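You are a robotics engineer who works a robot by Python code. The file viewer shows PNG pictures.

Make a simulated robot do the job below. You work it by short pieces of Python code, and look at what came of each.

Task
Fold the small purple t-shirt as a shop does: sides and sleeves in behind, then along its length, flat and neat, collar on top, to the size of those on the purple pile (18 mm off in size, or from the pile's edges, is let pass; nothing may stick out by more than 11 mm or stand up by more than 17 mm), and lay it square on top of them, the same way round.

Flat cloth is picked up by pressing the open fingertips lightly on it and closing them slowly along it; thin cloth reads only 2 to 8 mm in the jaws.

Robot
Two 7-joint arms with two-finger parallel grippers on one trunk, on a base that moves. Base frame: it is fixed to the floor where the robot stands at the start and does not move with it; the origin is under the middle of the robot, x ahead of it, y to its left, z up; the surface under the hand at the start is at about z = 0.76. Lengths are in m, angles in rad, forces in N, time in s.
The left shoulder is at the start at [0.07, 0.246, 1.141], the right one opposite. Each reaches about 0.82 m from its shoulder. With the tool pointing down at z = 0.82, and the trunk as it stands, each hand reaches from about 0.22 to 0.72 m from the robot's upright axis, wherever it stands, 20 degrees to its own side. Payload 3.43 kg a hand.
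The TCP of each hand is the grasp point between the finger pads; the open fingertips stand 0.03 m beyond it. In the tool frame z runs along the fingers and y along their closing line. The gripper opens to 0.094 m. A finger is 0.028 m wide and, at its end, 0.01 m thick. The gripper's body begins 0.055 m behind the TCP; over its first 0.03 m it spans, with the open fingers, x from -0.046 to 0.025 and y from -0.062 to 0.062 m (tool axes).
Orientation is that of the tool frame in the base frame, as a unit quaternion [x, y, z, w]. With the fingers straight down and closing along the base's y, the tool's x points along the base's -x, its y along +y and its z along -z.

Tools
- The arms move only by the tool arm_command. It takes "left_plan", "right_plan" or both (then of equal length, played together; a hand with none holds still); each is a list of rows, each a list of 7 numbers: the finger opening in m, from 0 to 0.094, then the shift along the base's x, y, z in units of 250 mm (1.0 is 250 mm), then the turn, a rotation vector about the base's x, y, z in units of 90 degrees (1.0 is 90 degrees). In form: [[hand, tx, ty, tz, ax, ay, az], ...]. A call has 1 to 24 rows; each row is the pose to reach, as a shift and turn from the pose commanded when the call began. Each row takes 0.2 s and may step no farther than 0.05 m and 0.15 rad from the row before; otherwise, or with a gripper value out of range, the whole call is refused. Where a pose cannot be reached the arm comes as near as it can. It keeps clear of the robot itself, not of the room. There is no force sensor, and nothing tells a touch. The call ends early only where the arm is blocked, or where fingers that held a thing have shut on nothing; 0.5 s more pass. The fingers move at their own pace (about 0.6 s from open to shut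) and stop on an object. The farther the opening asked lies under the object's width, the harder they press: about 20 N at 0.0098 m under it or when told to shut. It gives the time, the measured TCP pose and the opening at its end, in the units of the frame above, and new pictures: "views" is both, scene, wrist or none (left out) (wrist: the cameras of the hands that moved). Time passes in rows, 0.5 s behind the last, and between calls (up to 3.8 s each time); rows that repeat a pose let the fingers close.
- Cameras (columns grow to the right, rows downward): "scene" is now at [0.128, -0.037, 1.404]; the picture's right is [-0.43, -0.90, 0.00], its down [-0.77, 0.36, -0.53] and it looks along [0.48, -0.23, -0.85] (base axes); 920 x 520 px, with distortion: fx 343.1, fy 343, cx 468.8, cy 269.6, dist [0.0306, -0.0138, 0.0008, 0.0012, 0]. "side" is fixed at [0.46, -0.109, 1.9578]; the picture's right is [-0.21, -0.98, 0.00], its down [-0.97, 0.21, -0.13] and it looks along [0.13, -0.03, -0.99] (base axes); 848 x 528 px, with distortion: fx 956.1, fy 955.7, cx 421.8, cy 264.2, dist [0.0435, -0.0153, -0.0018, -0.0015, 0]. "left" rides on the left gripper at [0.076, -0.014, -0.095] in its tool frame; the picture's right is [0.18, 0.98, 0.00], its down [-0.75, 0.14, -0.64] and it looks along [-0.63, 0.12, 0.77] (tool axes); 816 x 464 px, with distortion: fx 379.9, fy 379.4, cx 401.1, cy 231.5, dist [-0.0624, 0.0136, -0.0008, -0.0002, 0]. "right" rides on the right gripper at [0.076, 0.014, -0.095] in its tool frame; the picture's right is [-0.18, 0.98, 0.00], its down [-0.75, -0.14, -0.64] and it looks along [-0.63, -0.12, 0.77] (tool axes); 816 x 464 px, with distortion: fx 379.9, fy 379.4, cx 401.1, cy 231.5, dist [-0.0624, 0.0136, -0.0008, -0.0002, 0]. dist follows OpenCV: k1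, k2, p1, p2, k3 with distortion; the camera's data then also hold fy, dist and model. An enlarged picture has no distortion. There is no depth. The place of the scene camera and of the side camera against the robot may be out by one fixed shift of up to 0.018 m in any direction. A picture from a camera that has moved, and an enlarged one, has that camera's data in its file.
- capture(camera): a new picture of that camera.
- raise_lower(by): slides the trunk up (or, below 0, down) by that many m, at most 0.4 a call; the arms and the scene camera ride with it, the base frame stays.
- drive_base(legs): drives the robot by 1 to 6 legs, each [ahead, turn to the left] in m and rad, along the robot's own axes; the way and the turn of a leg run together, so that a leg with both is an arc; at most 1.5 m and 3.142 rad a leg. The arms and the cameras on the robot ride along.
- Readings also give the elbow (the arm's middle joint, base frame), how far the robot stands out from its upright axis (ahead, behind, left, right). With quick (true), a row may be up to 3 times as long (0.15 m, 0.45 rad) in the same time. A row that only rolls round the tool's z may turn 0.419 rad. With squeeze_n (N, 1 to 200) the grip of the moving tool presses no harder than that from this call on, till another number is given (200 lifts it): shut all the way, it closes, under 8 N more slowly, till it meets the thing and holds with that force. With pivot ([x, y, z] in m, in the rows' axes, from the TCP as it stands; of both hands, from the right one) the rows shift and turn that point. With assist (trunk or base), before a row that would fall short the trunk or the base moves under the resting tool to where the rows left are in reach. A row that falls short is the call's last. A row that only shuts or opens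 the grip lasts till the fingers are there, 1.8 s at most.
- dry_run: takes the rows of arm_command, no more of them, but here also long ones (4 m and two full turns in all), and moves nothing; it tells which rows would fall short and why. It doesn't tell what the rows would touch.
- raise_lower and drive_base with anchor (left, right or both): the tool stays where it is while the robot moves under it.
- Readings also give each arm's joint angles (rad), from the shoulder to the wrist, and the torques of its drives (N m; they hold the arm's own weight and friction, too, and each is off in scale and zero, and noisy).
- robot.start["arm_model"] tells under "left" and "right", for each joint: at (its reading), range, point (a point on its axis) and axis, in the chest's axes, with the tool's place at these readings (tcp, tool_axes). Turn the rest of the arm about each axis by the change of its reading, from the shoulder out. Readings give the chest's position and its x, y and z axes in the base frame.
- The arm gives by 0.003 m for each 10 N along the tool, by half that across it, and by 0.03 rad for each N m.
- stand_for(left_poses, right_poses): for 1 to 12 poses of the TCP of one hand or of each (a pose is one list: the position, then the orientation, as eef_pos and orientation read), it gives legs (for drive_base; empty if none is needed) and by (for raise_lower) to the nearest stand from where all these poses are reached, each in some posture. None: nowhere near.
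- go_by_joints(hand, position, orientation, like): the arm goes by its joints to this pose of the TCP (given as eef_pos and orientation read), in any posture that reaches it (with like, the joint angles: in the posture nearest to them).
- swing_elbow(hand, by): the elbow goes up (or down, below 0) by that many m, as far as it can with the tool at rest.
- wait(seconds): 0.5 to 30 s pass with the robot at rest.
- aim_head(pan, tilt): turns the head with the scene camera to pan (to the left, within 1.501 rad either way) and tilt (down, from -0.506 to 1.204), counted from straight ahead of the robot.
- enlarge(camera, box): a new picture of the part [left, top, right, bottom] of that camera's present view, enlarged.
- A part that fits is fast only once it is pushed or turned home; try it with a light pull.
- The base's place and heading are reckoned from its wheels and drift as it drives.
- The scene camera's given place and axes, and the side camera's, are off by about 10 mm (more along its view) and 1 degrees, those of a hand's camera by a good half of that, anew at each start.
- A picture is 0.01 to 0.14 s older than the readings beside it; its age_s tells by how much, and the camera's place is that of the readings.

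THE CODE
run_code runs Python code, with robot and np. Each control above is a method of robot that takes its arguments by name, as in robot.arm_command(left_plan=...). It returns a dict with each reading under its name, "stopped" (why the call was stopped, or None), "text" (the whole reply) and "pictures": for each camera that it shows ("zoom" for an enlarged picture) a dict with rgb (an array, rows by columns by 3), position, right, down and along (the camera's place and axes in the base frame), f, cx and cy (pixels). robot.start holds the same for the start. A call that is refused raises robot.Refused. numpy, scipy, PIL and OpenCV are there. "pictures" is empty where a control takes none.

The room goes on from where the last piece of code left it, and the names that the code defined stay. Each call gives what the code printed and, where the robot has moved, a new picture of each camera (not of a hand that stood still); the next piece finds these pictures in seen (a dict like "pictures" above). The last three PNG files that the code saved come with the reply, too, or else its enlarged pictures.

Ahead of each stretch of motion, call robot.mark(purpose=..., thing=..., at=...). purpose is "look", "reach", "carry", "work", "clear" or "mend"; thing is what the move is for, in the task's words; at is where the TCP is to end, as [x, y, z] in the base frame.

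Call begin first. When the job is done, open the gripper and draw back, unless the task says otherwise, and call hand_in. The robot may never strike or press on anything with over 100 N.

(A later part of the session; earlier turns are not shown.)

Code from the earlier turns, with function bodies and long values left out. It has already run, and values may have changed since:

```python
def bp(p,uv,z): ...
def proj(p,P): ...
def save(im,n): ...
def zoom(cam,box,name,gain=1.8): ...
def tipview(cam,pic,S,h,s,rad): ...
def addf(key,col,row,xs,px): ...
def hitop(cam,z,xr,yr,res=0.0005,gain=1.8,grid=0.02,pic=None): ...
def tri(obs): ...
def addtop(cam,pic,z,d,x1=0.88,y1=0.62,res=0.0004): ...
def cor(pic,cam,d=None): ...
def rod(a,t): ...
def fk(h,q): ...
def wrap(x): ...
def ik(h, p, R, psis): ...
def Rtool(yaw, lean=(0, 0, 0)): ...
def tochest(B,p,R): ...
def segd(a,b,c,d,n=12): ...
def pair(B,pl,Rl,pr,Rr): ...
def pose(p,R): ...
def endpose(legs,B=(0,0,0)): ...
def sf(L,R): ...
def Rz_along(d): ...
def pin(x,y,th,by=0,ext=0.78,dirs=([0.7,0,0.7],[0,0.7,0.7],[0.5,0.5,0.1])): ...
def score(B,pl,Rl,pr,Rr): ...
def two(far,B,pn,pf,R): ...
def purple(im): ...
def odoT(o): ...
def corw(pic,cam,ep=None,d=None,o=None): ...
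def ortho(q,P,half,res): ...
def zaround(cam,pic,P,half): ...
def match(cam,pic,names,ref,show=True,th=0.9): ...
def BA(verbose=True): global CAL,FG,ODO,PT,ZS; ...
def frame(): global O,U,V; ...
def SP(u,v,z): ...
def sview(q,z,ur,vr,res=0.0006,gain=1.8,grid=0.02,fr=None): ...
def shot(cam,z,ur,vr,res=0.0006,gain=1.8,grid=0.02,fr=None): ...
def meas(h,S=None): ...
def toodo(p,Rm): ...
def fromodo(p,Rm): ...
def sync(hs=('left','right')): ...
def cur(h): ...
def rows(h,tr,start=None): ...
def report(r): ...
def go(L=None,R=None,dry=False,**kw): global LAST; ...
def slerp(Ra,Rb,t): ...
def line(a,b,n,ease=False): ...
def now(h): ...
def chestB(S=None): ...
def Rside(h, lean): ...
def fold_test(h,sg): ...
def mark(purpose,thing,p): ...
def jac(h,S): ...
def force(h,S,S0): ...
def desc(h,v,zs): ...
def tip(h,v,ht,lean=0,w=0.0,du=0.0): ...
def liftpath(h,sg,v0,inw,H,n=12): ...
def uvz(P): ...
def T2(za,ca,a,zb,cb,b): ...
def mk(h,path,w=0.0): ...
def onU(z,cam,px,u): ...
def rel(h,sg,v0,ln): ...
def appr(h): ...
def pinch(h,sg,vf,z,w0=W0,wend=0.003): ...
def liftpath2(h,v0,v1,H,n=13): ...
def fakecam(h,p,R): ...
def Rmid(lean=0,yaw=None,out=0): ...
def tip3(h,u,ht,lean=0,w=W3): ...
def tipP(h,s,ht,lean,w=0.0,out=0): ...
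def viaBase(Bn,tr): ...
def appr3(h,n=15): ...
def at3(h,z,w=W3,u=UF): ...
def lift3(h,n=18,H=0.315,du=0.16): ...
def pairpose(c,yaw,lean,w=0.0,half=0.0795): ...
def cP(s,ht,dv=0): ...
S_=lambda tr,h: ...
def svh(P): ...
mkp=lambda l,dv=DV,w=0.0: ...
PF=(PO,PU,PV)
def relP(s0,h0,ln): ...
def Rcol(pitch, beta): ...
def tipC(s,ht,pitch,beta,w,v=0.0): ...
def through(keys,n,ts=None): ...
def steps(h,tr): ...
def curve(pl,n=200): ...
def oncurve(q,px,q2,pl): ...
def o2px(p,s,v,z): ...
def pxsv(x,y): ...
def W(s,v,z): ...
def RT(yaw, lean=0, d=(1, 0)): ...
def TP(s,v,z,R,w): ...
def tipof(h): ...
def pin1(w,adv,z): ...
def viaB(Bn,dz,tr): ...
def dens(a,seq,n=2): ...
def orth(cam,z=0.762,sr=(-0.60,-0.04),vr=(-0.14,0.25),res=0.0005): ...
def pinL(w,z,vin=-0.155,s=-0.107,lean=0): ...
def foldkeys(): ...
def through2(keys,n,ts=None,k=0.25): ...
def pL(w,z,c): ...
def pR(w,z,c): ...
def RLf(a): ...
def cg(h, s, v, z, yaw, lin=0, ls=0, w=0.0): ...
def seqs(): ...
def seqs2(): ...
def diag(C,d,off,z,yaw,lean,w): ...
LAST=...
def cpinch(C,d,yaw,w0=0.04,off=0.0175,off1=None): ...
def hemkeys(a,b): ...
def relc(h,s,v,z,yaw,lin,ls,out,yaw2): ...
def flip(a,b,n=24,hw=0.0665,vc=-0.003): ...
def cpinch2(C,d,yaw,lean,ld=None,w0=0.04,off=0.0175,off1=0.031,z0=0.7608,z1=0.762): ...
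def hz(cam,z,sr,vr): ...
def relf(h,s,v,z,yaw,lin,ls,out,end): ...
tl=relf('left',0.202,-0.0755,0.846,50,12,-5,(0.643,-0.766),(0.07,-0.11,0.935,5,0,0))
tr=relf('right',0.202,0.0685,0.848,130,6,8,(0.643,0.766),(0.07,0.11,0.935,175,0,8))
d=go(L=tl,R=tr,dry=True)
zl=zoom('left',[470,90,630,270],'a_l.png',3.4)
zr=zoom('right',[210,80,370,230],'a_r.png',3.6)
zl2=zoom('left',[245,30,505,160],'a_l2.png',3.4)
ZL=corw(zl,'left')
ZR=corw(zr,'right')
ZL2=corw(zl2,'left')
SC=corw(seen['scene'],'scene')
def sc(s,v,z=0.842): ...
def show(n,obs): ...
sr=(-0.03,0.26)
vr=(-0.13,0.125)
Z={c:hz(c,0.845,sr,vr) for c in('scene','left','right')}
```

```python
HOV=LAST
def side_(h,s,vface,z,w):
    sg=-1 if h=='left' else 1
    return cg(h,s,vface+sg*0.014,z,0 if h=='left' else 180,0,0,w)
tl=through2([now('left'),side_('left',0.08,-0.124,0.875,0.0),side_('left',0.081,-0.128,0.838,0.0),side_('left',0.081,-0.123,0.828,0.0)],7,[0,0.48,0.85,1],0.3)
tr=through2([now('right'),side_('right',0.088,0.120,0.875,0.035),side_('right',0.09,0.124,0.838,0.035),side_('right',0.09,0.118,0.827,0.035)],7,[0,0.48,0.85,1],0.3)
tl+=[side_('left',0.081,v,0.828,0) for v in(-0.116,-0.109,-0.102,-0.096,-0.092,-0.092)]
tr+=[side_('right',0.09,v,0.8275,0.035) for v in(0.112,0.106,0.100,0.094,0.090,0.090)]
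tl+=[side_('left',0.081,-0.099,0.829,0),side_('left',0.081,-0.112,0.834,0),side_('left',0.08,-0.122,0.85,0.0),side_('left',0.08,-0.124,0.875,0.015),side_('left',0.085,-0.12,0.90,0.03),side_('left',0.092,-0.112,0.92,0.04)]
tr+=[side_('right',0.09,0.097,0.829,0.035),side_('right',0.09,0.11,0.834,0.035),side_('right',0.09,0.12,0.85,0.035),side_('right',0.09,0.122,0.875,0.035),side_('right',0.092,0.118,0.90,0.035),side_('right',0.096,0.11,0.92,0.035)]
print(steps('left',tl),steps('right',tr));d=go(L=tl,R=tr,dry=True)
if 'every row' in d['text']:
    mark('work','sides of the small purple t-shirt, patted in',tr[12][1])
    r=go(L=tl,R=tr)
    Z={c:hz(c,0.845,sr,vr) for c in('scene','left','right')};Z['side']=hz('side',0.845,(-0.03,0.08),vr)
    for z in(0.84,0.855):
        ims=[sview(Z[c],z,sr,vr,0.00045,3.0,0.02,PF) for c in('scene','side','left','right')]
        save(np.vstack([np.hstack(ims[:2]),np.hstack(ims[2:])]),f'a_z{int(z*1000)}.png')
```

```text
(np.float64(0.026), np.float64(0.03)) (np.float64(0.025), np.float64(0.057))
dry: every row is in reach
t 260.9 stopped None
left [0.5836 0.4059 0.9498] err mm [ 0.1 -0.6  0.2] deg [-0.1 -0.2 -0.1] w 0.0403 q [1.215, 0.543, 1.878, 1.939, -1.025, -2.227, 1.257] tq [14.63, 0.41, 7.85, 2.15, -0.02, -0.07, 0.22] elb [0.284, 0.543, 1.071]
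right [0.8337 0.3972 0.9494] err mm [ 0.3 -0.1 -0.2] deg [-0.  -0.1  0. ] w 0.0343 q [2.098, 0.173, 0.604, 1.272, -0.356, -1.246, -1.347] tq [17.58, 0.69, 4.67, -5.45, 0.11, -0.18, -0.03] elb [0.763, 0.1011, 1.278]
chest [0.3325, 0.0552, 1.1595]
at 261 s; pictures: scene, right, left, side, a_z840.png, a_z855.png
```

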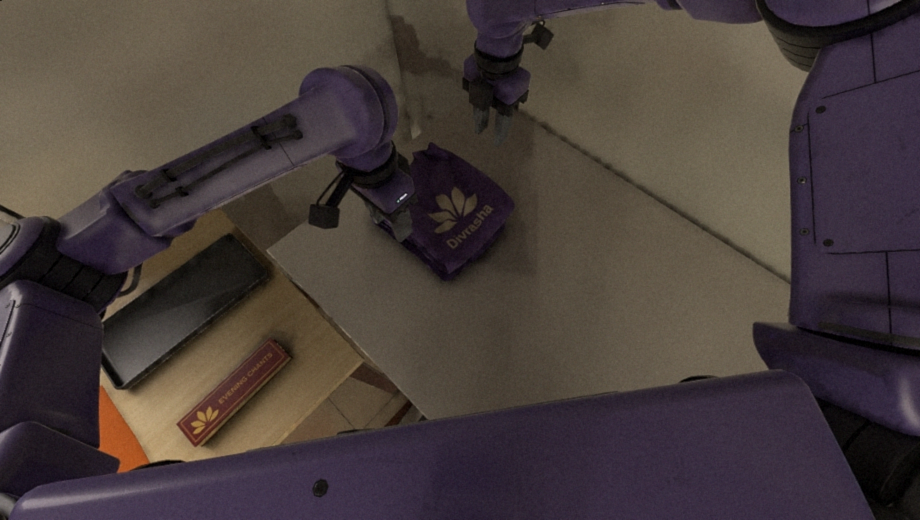

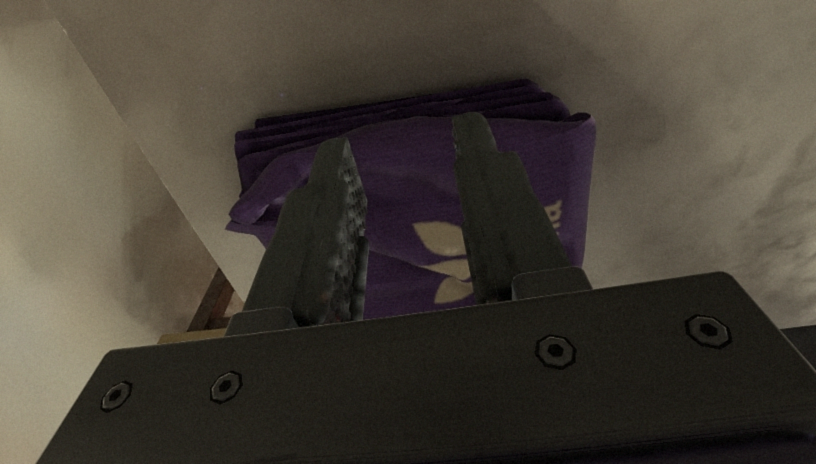

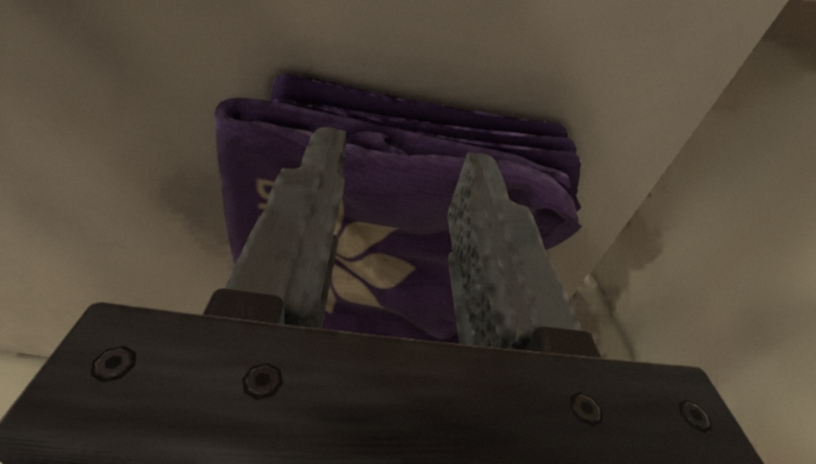

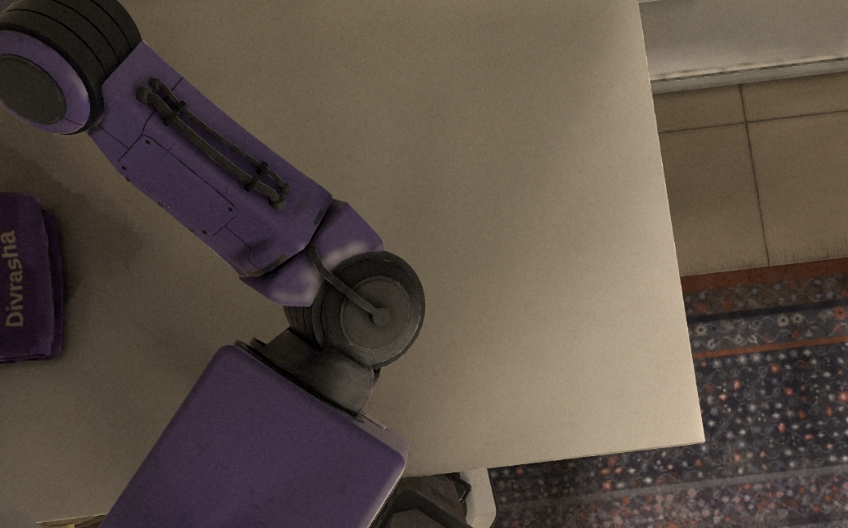

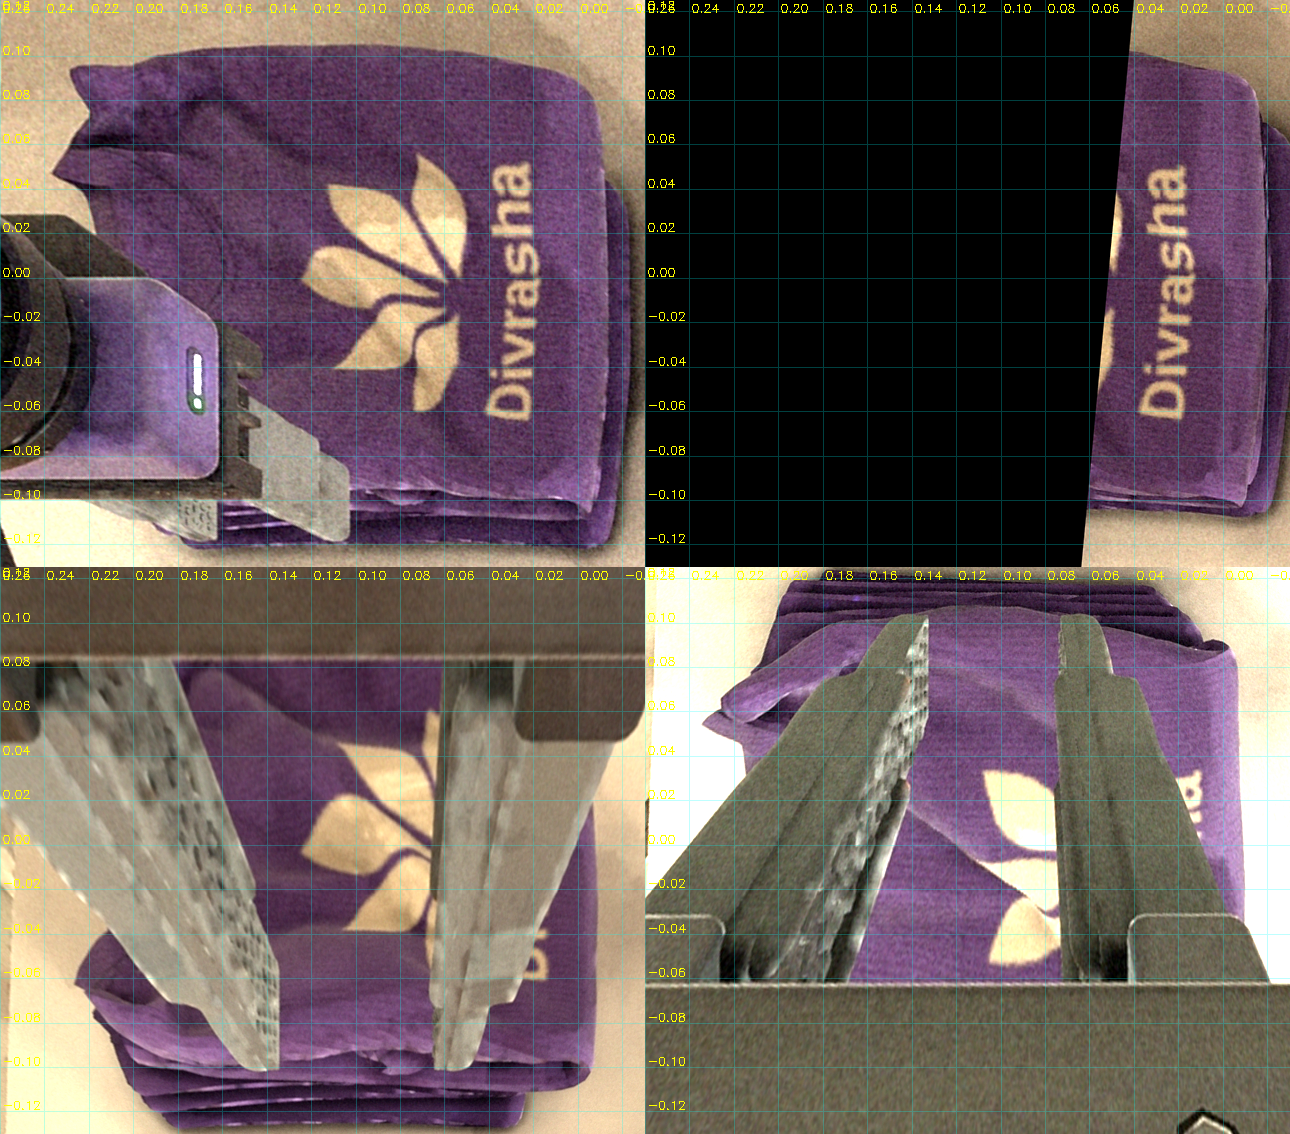

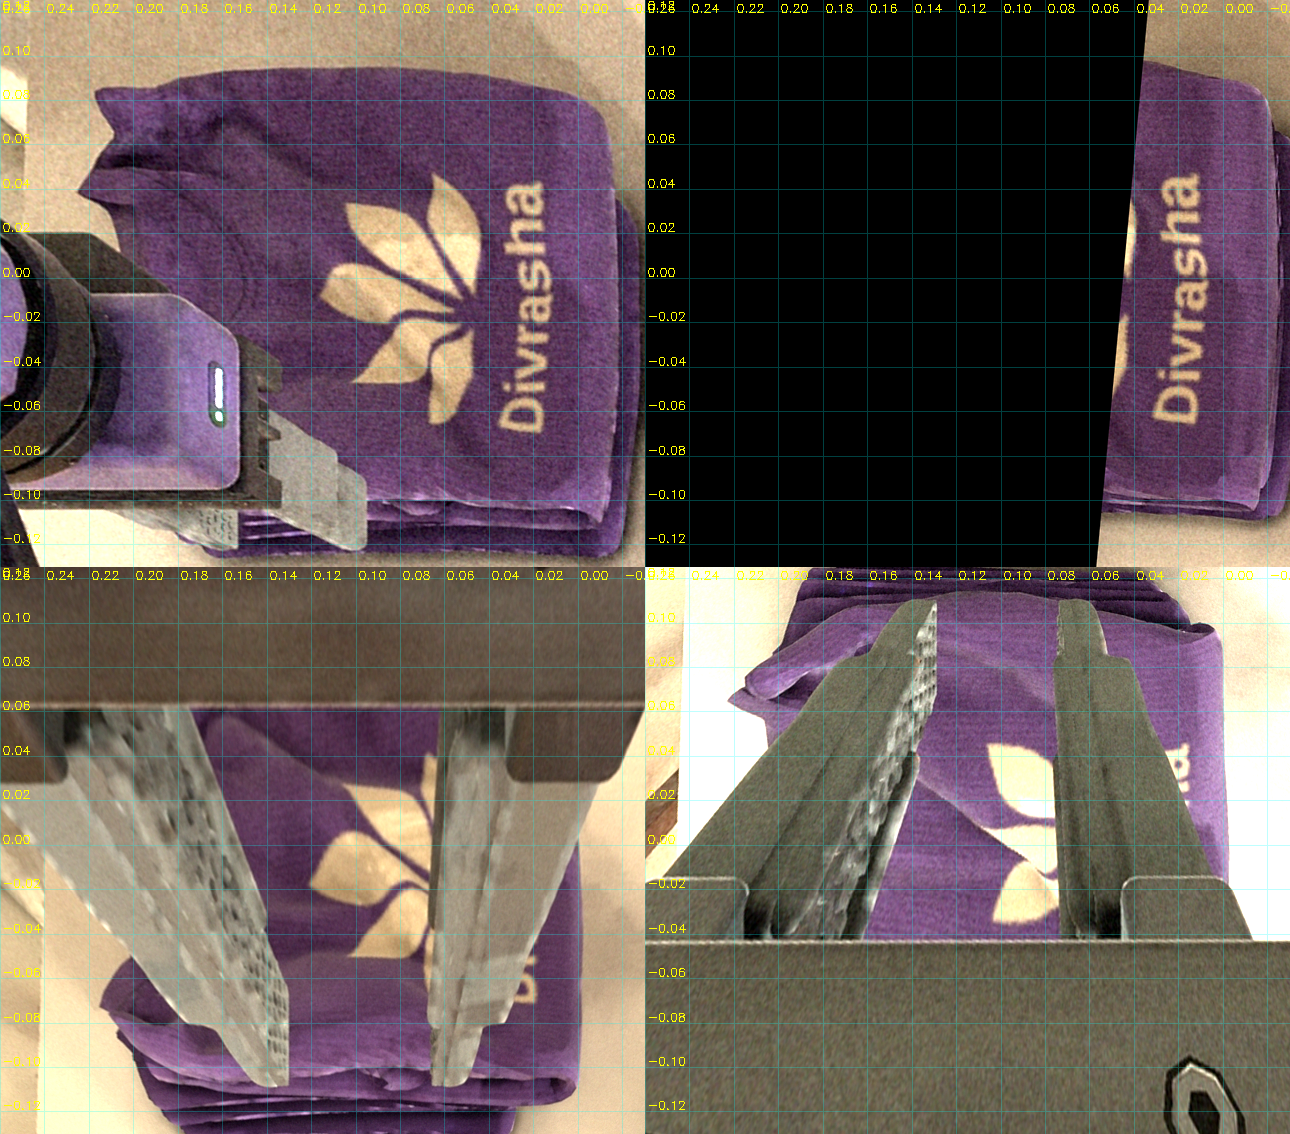

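```python
zl2=zoom('left',[300,90,480,190],'a_l2.png',3.4)
zr=zoom('right',[215,90,475,250],'a_r.png',3.6)
zr2=zoom('right',[440,70,620,170],'a_r2.png',3.6)
```

```text
at 261 s; pictures: a_l2.png, a_r.png, a_r2.png
```

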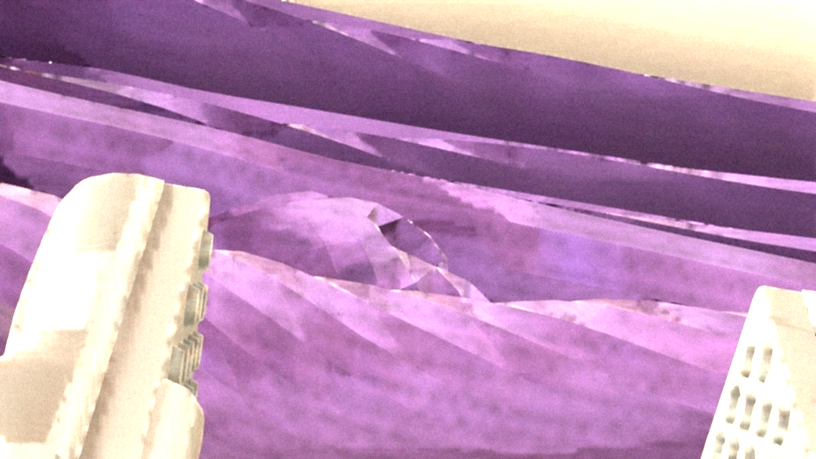

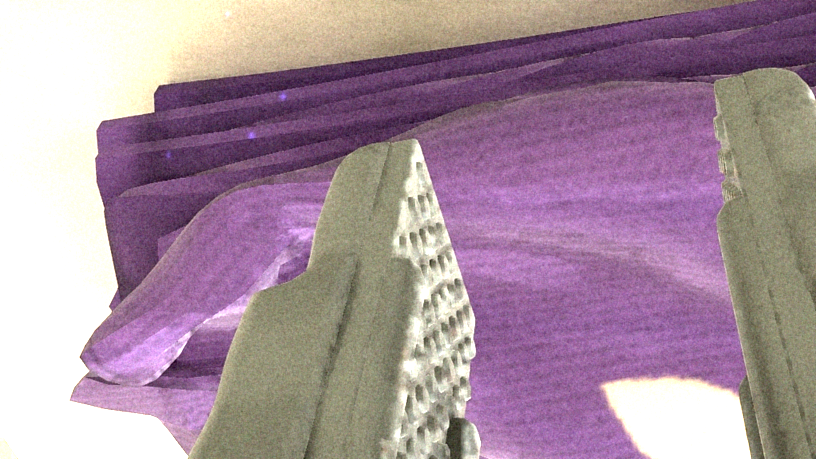

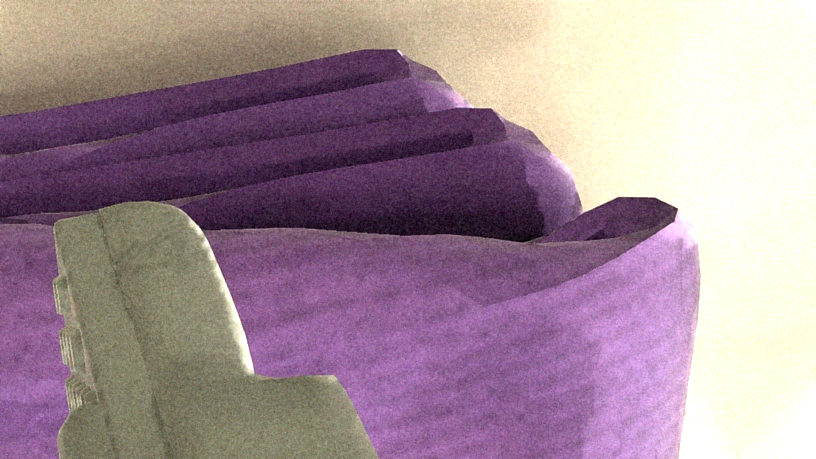

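```python
zl=zoom('left',[470,140,630,260],'a_l.png',3.4)
c=proj(corw(seen['scene'],'scene'),[W(0.17,0.06,0.85)])[0]
zs=zoom('scene',[c[0]-77,c[1]-43,c[0]+77,c[1]+43],'a_s.png',3.2)
```

```text
at 261 s; pictures: a_l.png, a_s.png
```

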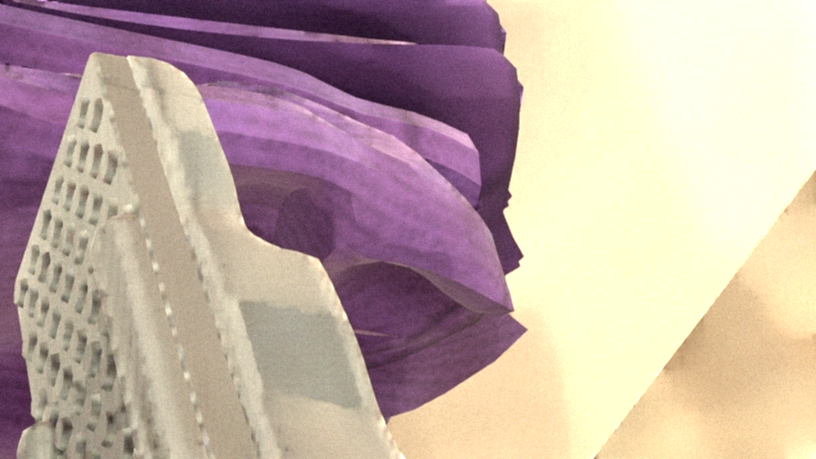

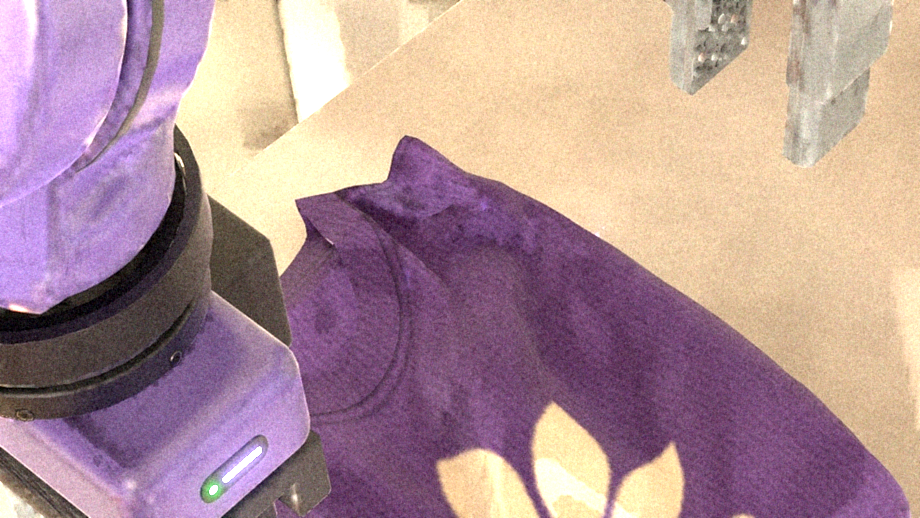

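```python
show('near corner',[(ZL,(520,305)),(corw(zl,'left'),(513,312))])
show('near collar tip',[(ZL,(515,323)),(corw(zl,'left'),(527,329))])
show('far corner',[(corw(zr,'right'),(81,357)),(corw(zs,'scene'),(406,136))])
show('far collar tip',[(corw(zr,'right'),(71,400)),(corw(zs,'scene'),(296,200))])
def presspath(h,a,b,yaw,lin,ls,z1):
    f=lambda t,z,w=0:cg(h,a[0]+(b[0]-a[0])*t,a[1]+(b[1]-a[1])*t,z,yaw,lin,ls,w)
    sg=-1 if h=='left' else 1
    y0=0 if h=='left' else 180
    t=through2([now(h),cg(h,0.16,sg*0.088,0.905,(y0+yaw*1.5)/2.5,lin*0.6,ls*0.6,0.012),f(-0.1,0.876)],8,[0,0.58,1],0.3)
    t+=[f(0,0.868),f(0.25,0.861),f(0.5,0.854),f(0.75,0.847),f(0.92,0.841),f(1,z1),f(1,z1),f(1,z1)]
    return t
tl=presspath('left',(0.200,-0.073),(0.209,-0.089),50,2,2,0.8355);tr=presspath('right',(0.203,0.072),(0.212,0.088),130,0,10,0.8365)
print(steps('left',tl),steps('right',tr));d=go(L=tl,R=tr,dry=True)
```

```text
near corner [ 0.2146 -0.073 ] 0.851 [0.0001, 0.0001]
near collar tip [ 0.2354 -0.0552] 0.8287 [0.0003, 0.0003]
far corner [0.211  0.0793] 0.8616 [0.0006, 0.0006]
far collar tip [0.2395 0.0501] 0.8346 [0.0006, 0.0006]
(np.float64(0.019), np.float64(0.128)) (np.float64(0.018), np.float64(0.13))
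dry: every row is in reach
at 261 s; pictures: scene, side
```

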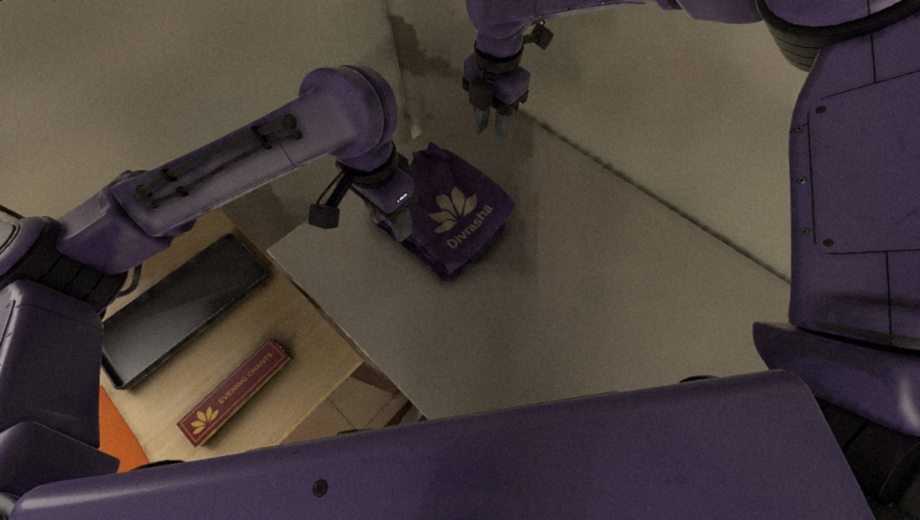

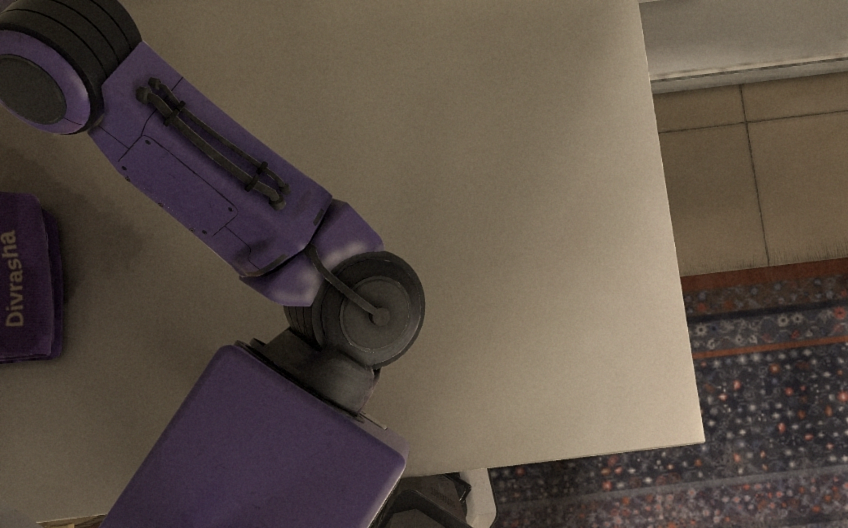

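```python
HOV=LAST
tl=presspath('left',(0.200,-0.059),(0.209,-0.088),50,3,2,0.835);tr=presspath('right',(0.201,0.068),(0.212,0.089),130,2,10,0.836)
d=go(L=tl,R=tr,dry=True)
if 'every row' in d['text']:
    mark('work','shoulder corners of the small purple t-shirt, pressed flat',tr[-1][1])
    r=go(L=tl,R=tr);print(force('left',r,HOV),force('right',r,HOV))
    _=zoom('left',[200,0,560,260],'a_l.png',3.4)
    _=zoom('right',[260,0,620,260],'a_r.png',3.6)
```

```text
dry: every row is in reach
t 264.3 stopped None
left [0.6259 0.5201 0.865 ] err mm [-0.1 -0.3  0.5] deg [-0.   0.  -0.1] w 0.0 q [1.119, 0.527, 1.866, 1.545, -1.388, -1.901, 1.574] tq [15.49, 0.91, 7.51, 2.97, -0.14, 0.01, 0.19] elb [0.282, 0.534, 1.047]
right [0.8058 0.5094 0.8658] err mm [ 0.5 -0.4  0.7] deg [-0.  -0.1  0.3] w 0.0 q [1.733, -0.154, 0.489, 0.705, -0.129, -1.105, -0.675] tq [19.12, 0.79, 2.34, -5.78, 0.02, 0.16, -0.02] elb [0.713, 0.181, 1.175]
chest [0.3323, 0.0552, 1.1601]
[ 5.  -2.6 -4.1] [ 2.3  3.2 -3.1]
at 264 s; pictures: scene, right, left, side, a_l.png, a_r.png
```

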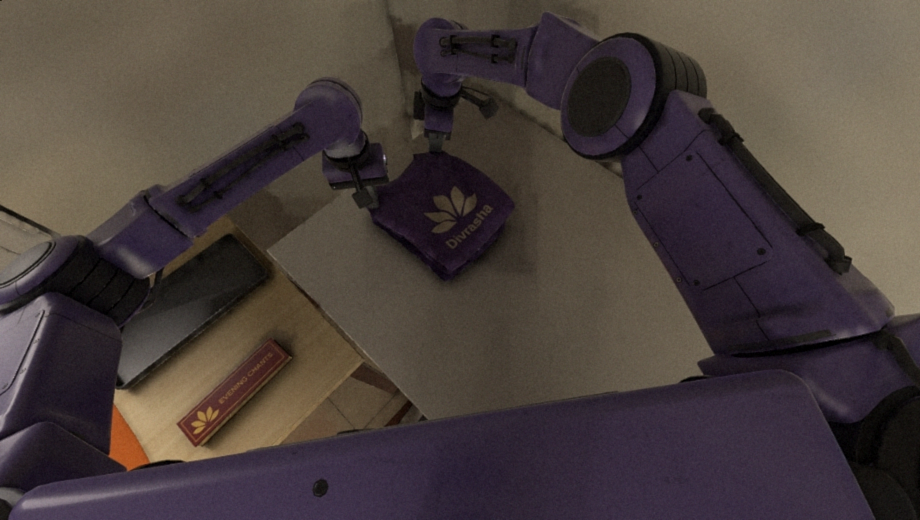

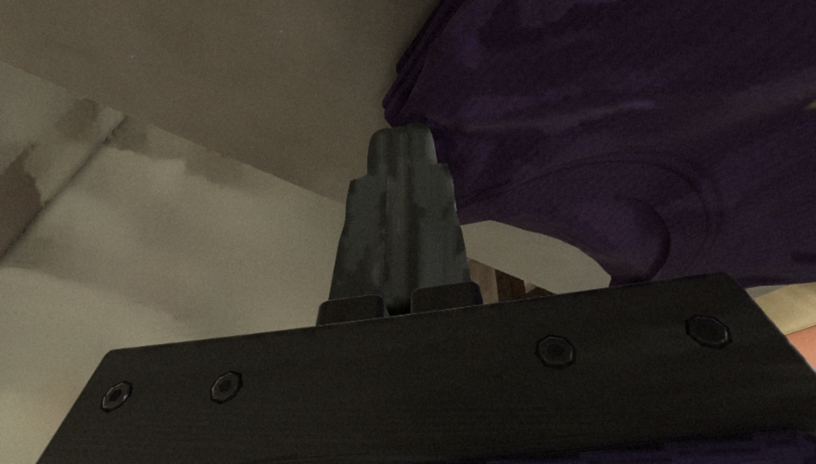

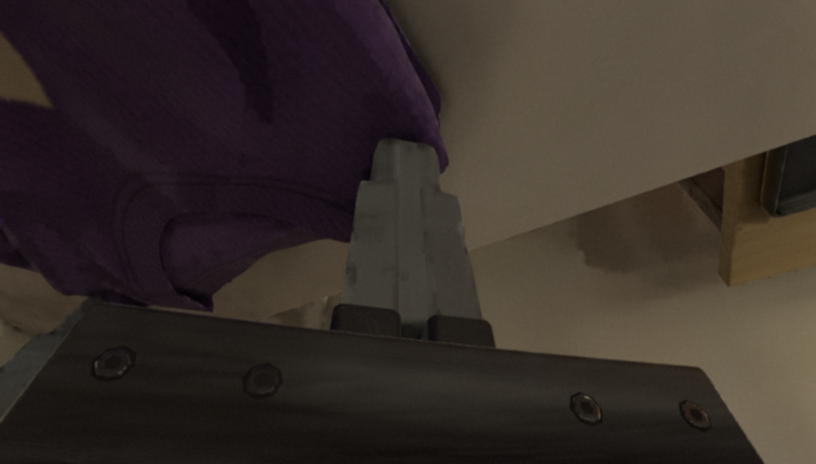

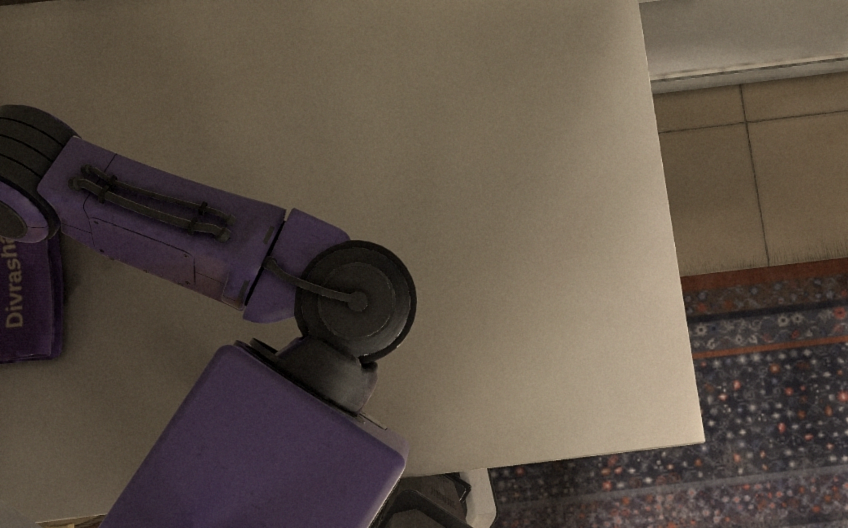

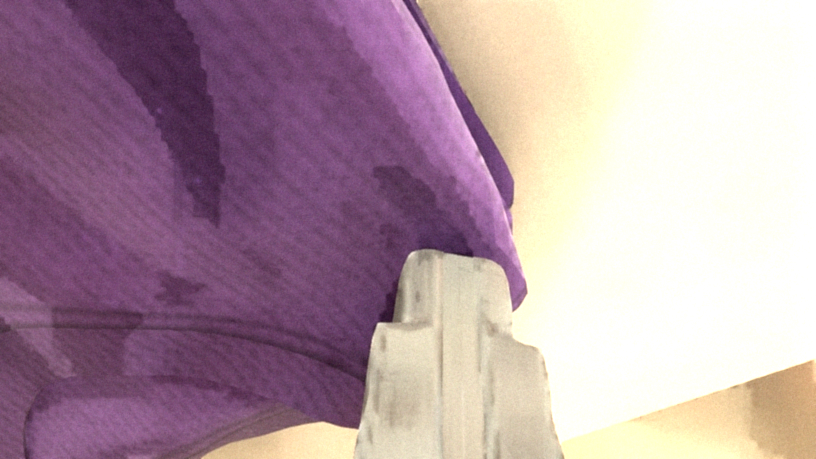

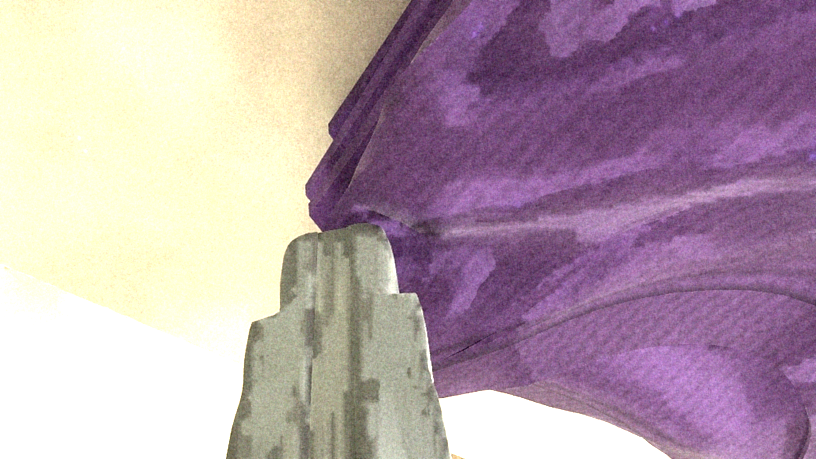

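```python
save(shot('scene',0.838,(-0.06,0.29),(-0.15,0.15),0.0004,2.8,0.02,PF),'a_pile.png')
c=proj(corw(seen['scene'],'scene'),[W(0.12,0.0,0.83)])[0]
_=zoom('scene',[c[0]-115,c[1]-68,c[0]+115,c[1]+68],'a_s.png',3.0)
```

```text
at 264 s; pictures: a_pile.png, a_s.png
```

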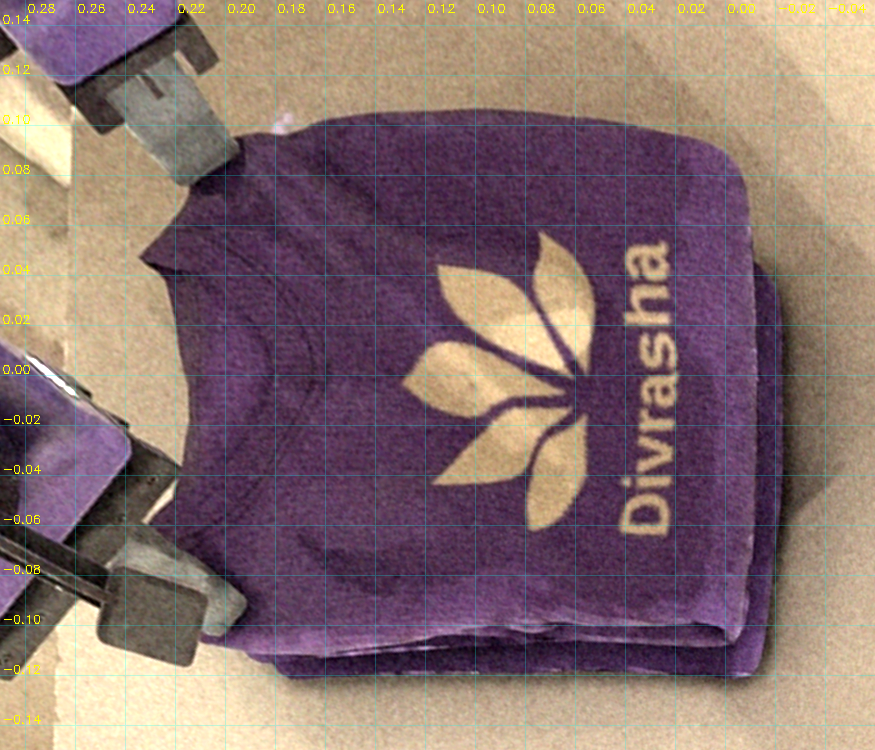

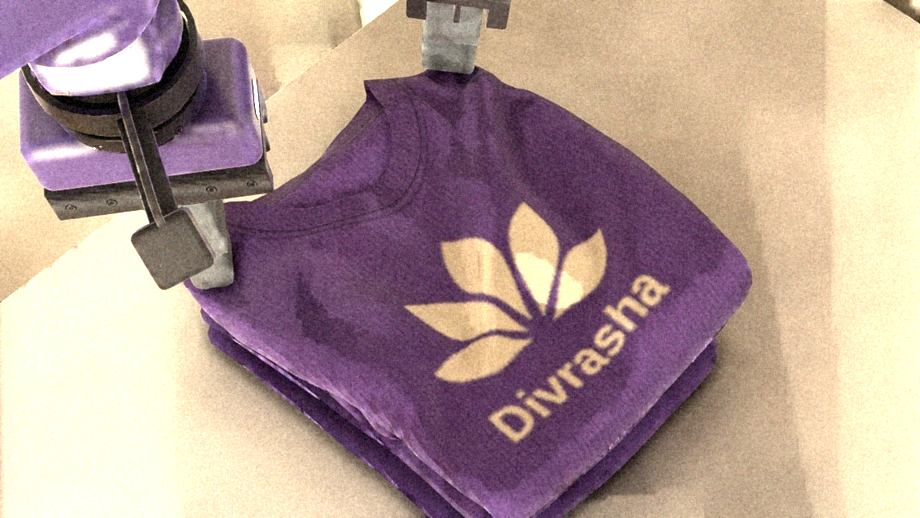

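```python
tl=[cg('left',0.2095,-0.084,0.8352,50,3,2),cg('left',0.210,-0.080,0.8352,50,3,2),cg('left',0.210,-0.080,0.8352,50,3,2),cg('left',0.210,-0.080,0.841,50,3,2),cg('left',0.210,-0.080,0.853,50,3,2),cg('left',0.208,-0.081,0.872,49,3,2)]
tr=[cg('right',0.212,0.089,0.835,130,2,10)]*3+[cg('right',0.212,0.089,0.841,130,2,10),cg('right',0.212,0.089,0.853,130,2,10),cg('right',0.21,0.089,0.872,131,2,11)]
tl+=through2([tl[-1],cg('left',0.18,-0.095,0.92,32,2,1,0.03),cg('left',0.11,-0.105,0.965,5,0,0,0.07)],8,[0,0.42,1],0.3)
tr+=through2([tr[-1],cg('right',0.18,0.10,0.92,148,1,11,0.03),cg('right',0.11,0.105,0.965,175,0,8,0.07)],8,[0,0.42,1],0.3)
print(steps('left',tl),steps('right',tr));d=go(L=tl,R=tr,dry=True)
if 'every row' in d['text']:
    mark('clear','small purple t-shirt',tr[-1][1])
    r=go(L=tl,R=tr)
    Z={c:hz(c,0.845,sr,vr) for c in('scene','left','right')};Z['side']=hz('side',0.845,(-0.03,0.08),vr)
    for z in(0.835,0.85):
        ims=[sview(Z[c],z,sr,vr,0.00045,3.0,0.02,PF) for c in('scene','side','left','right')]
        save(np.vstack([np.hstack(ims[:2]),np.hstack(ims[2:])]),f'a_z{int(z*1000)}.png')
```

```text
(np.float64(0.02), np.float64(0.115)) (np.float64(0.02), np.float64(0.115))
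dry: every row is in reach
t 267.7 stopped None
left [0.6057 0.4232 0.9943] err mm [ 0.3 -0.2 -0.3] deg [0.2 0.  0.2] w 0.0699 q [1.342, 0.494, 1.885, 1.824, -0.89, -2.29, 1.344] tq [15.45, 0.35, 8.0, 1.42, 0.03, -0.09, 0.26] elb [0.304, 0.544, 1.103]
right [0.8153 0.4084 0.9945] err mm [0.4 0.2 0.2] deg [ 0.1 -0.  -0.1] w 0.0697 q [2.244, 0.197, 0.597, 1.408, -0.346, -1.1, -1.285] tq [16.43, 1.89, 4.8, -5.66, 0.09, -0.05, -0.09] elb [0.754, 0.081, 1.315]
chest [0.3325, 0.0552, 1.1598]
at 268 s; pictures: scene, right, left, side, a_z835.png, a_z850.png
```

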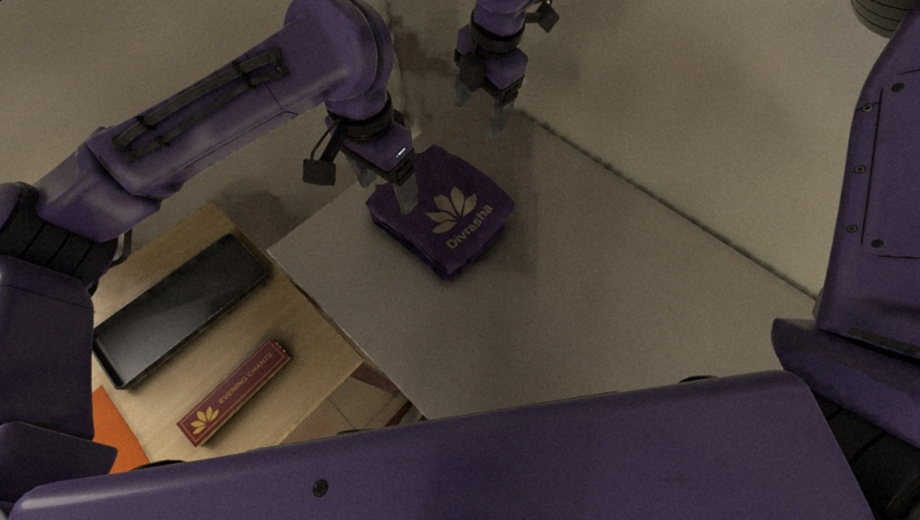

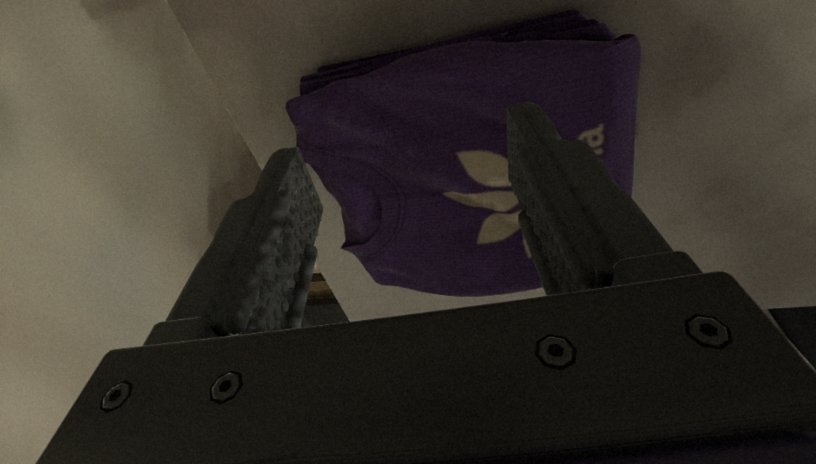

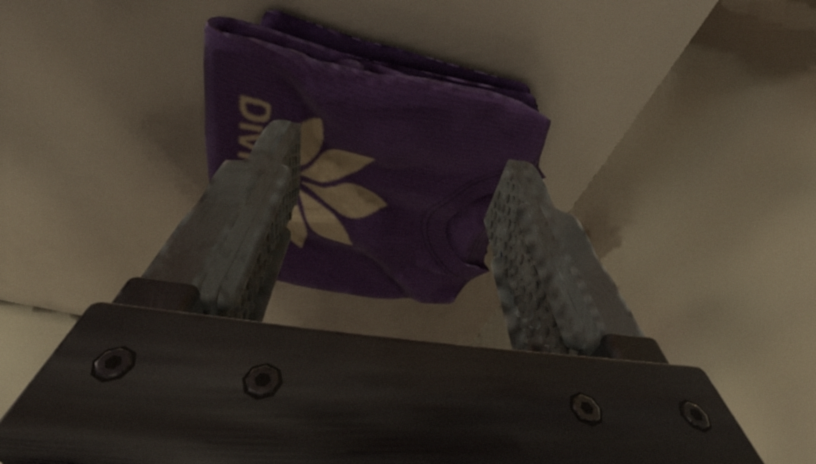

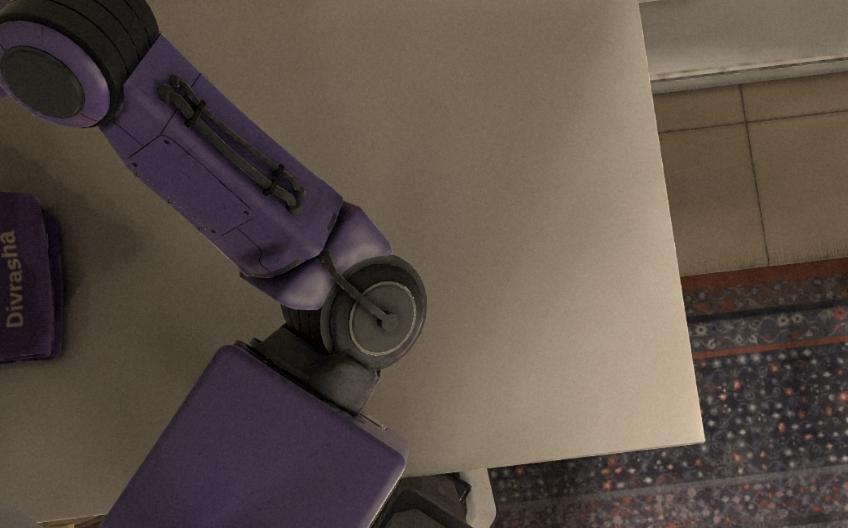

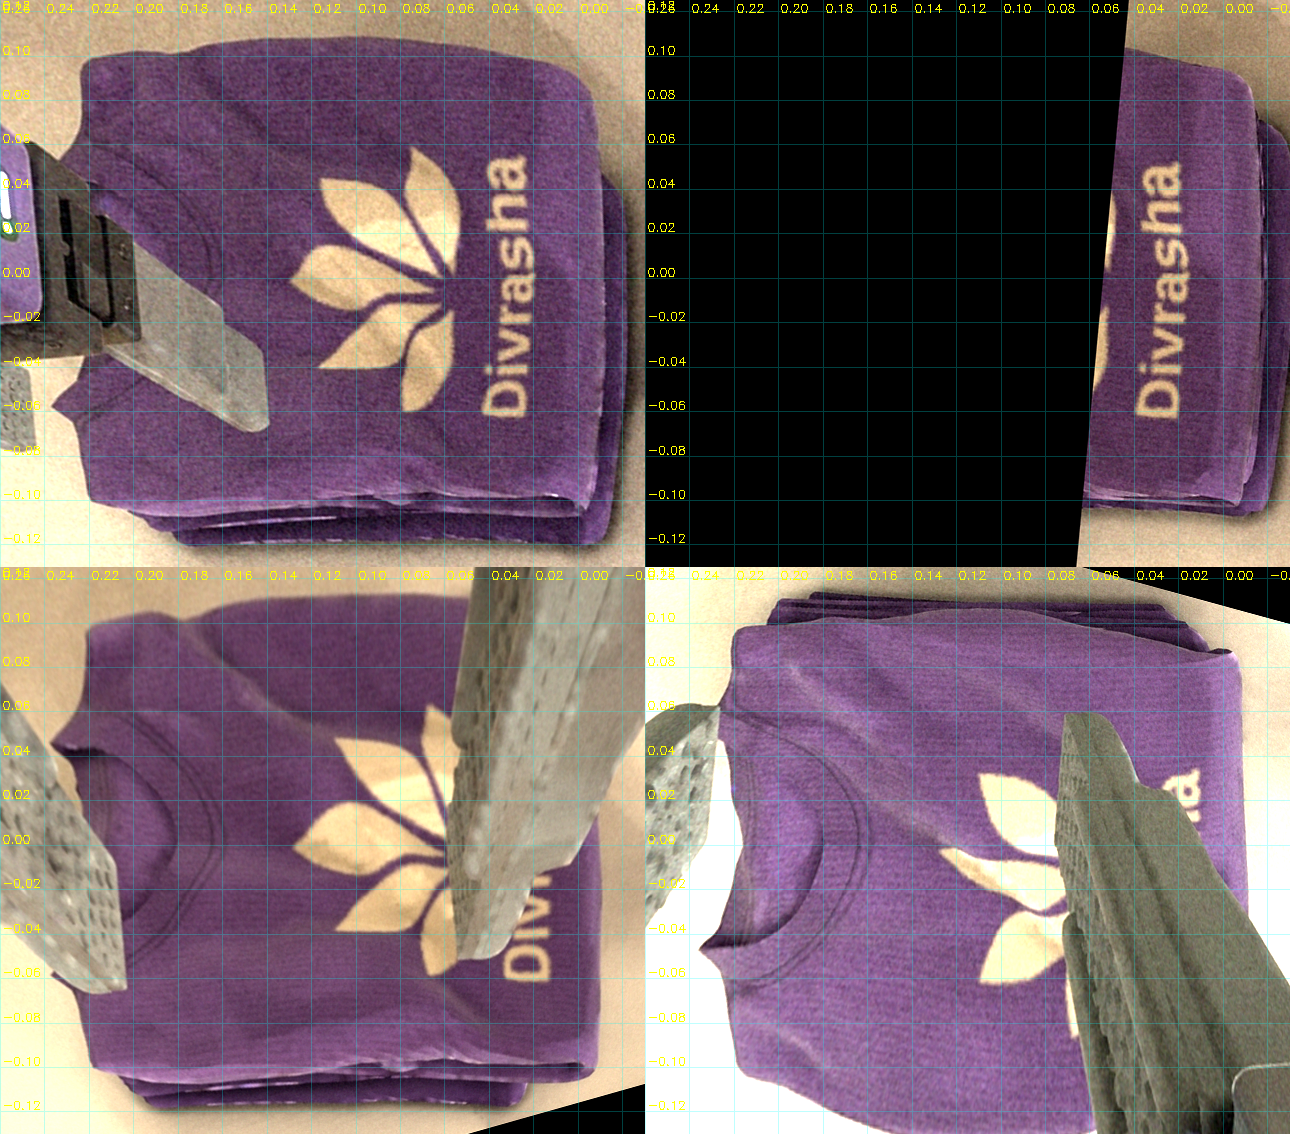

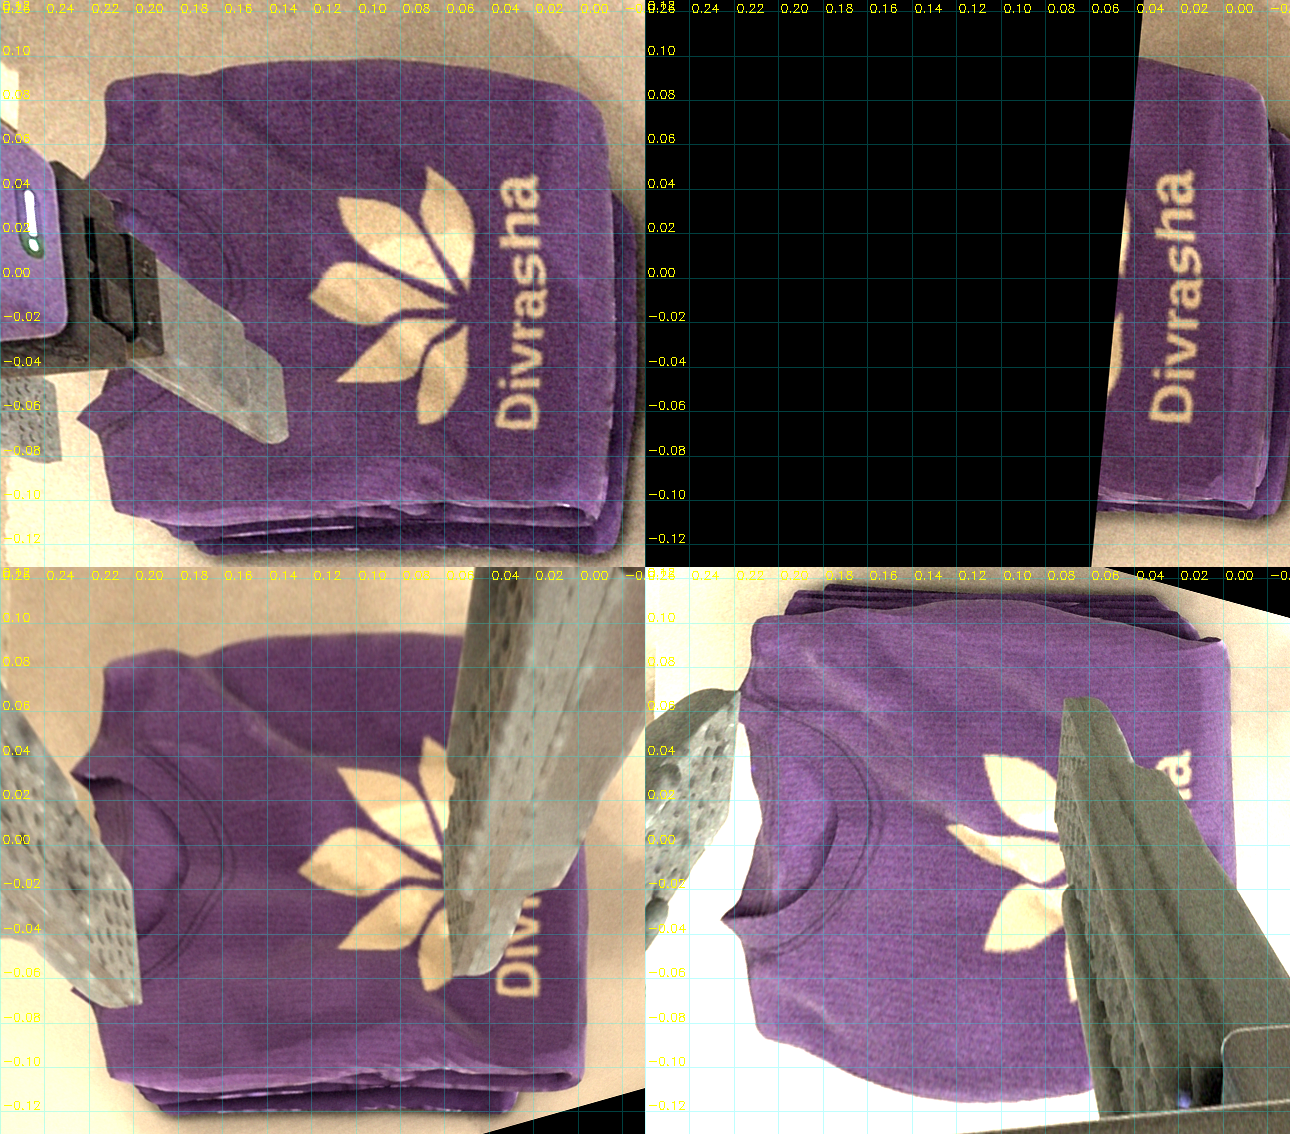

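```python
print(list(Z.keys()))
for c in ['scene','side','left','right']:
    r=robot.capture(camera=c)
    print(c, r['pictures'].keys())
```

```text
['scene', 'left', 'right', 'side']
scene dict_keys(['scene'])
side dict_keys(['side'])
left dict_keys(['left'])
right dict_keys(['right'])
at 268 s; pictures: none, as the robot has not moved
```

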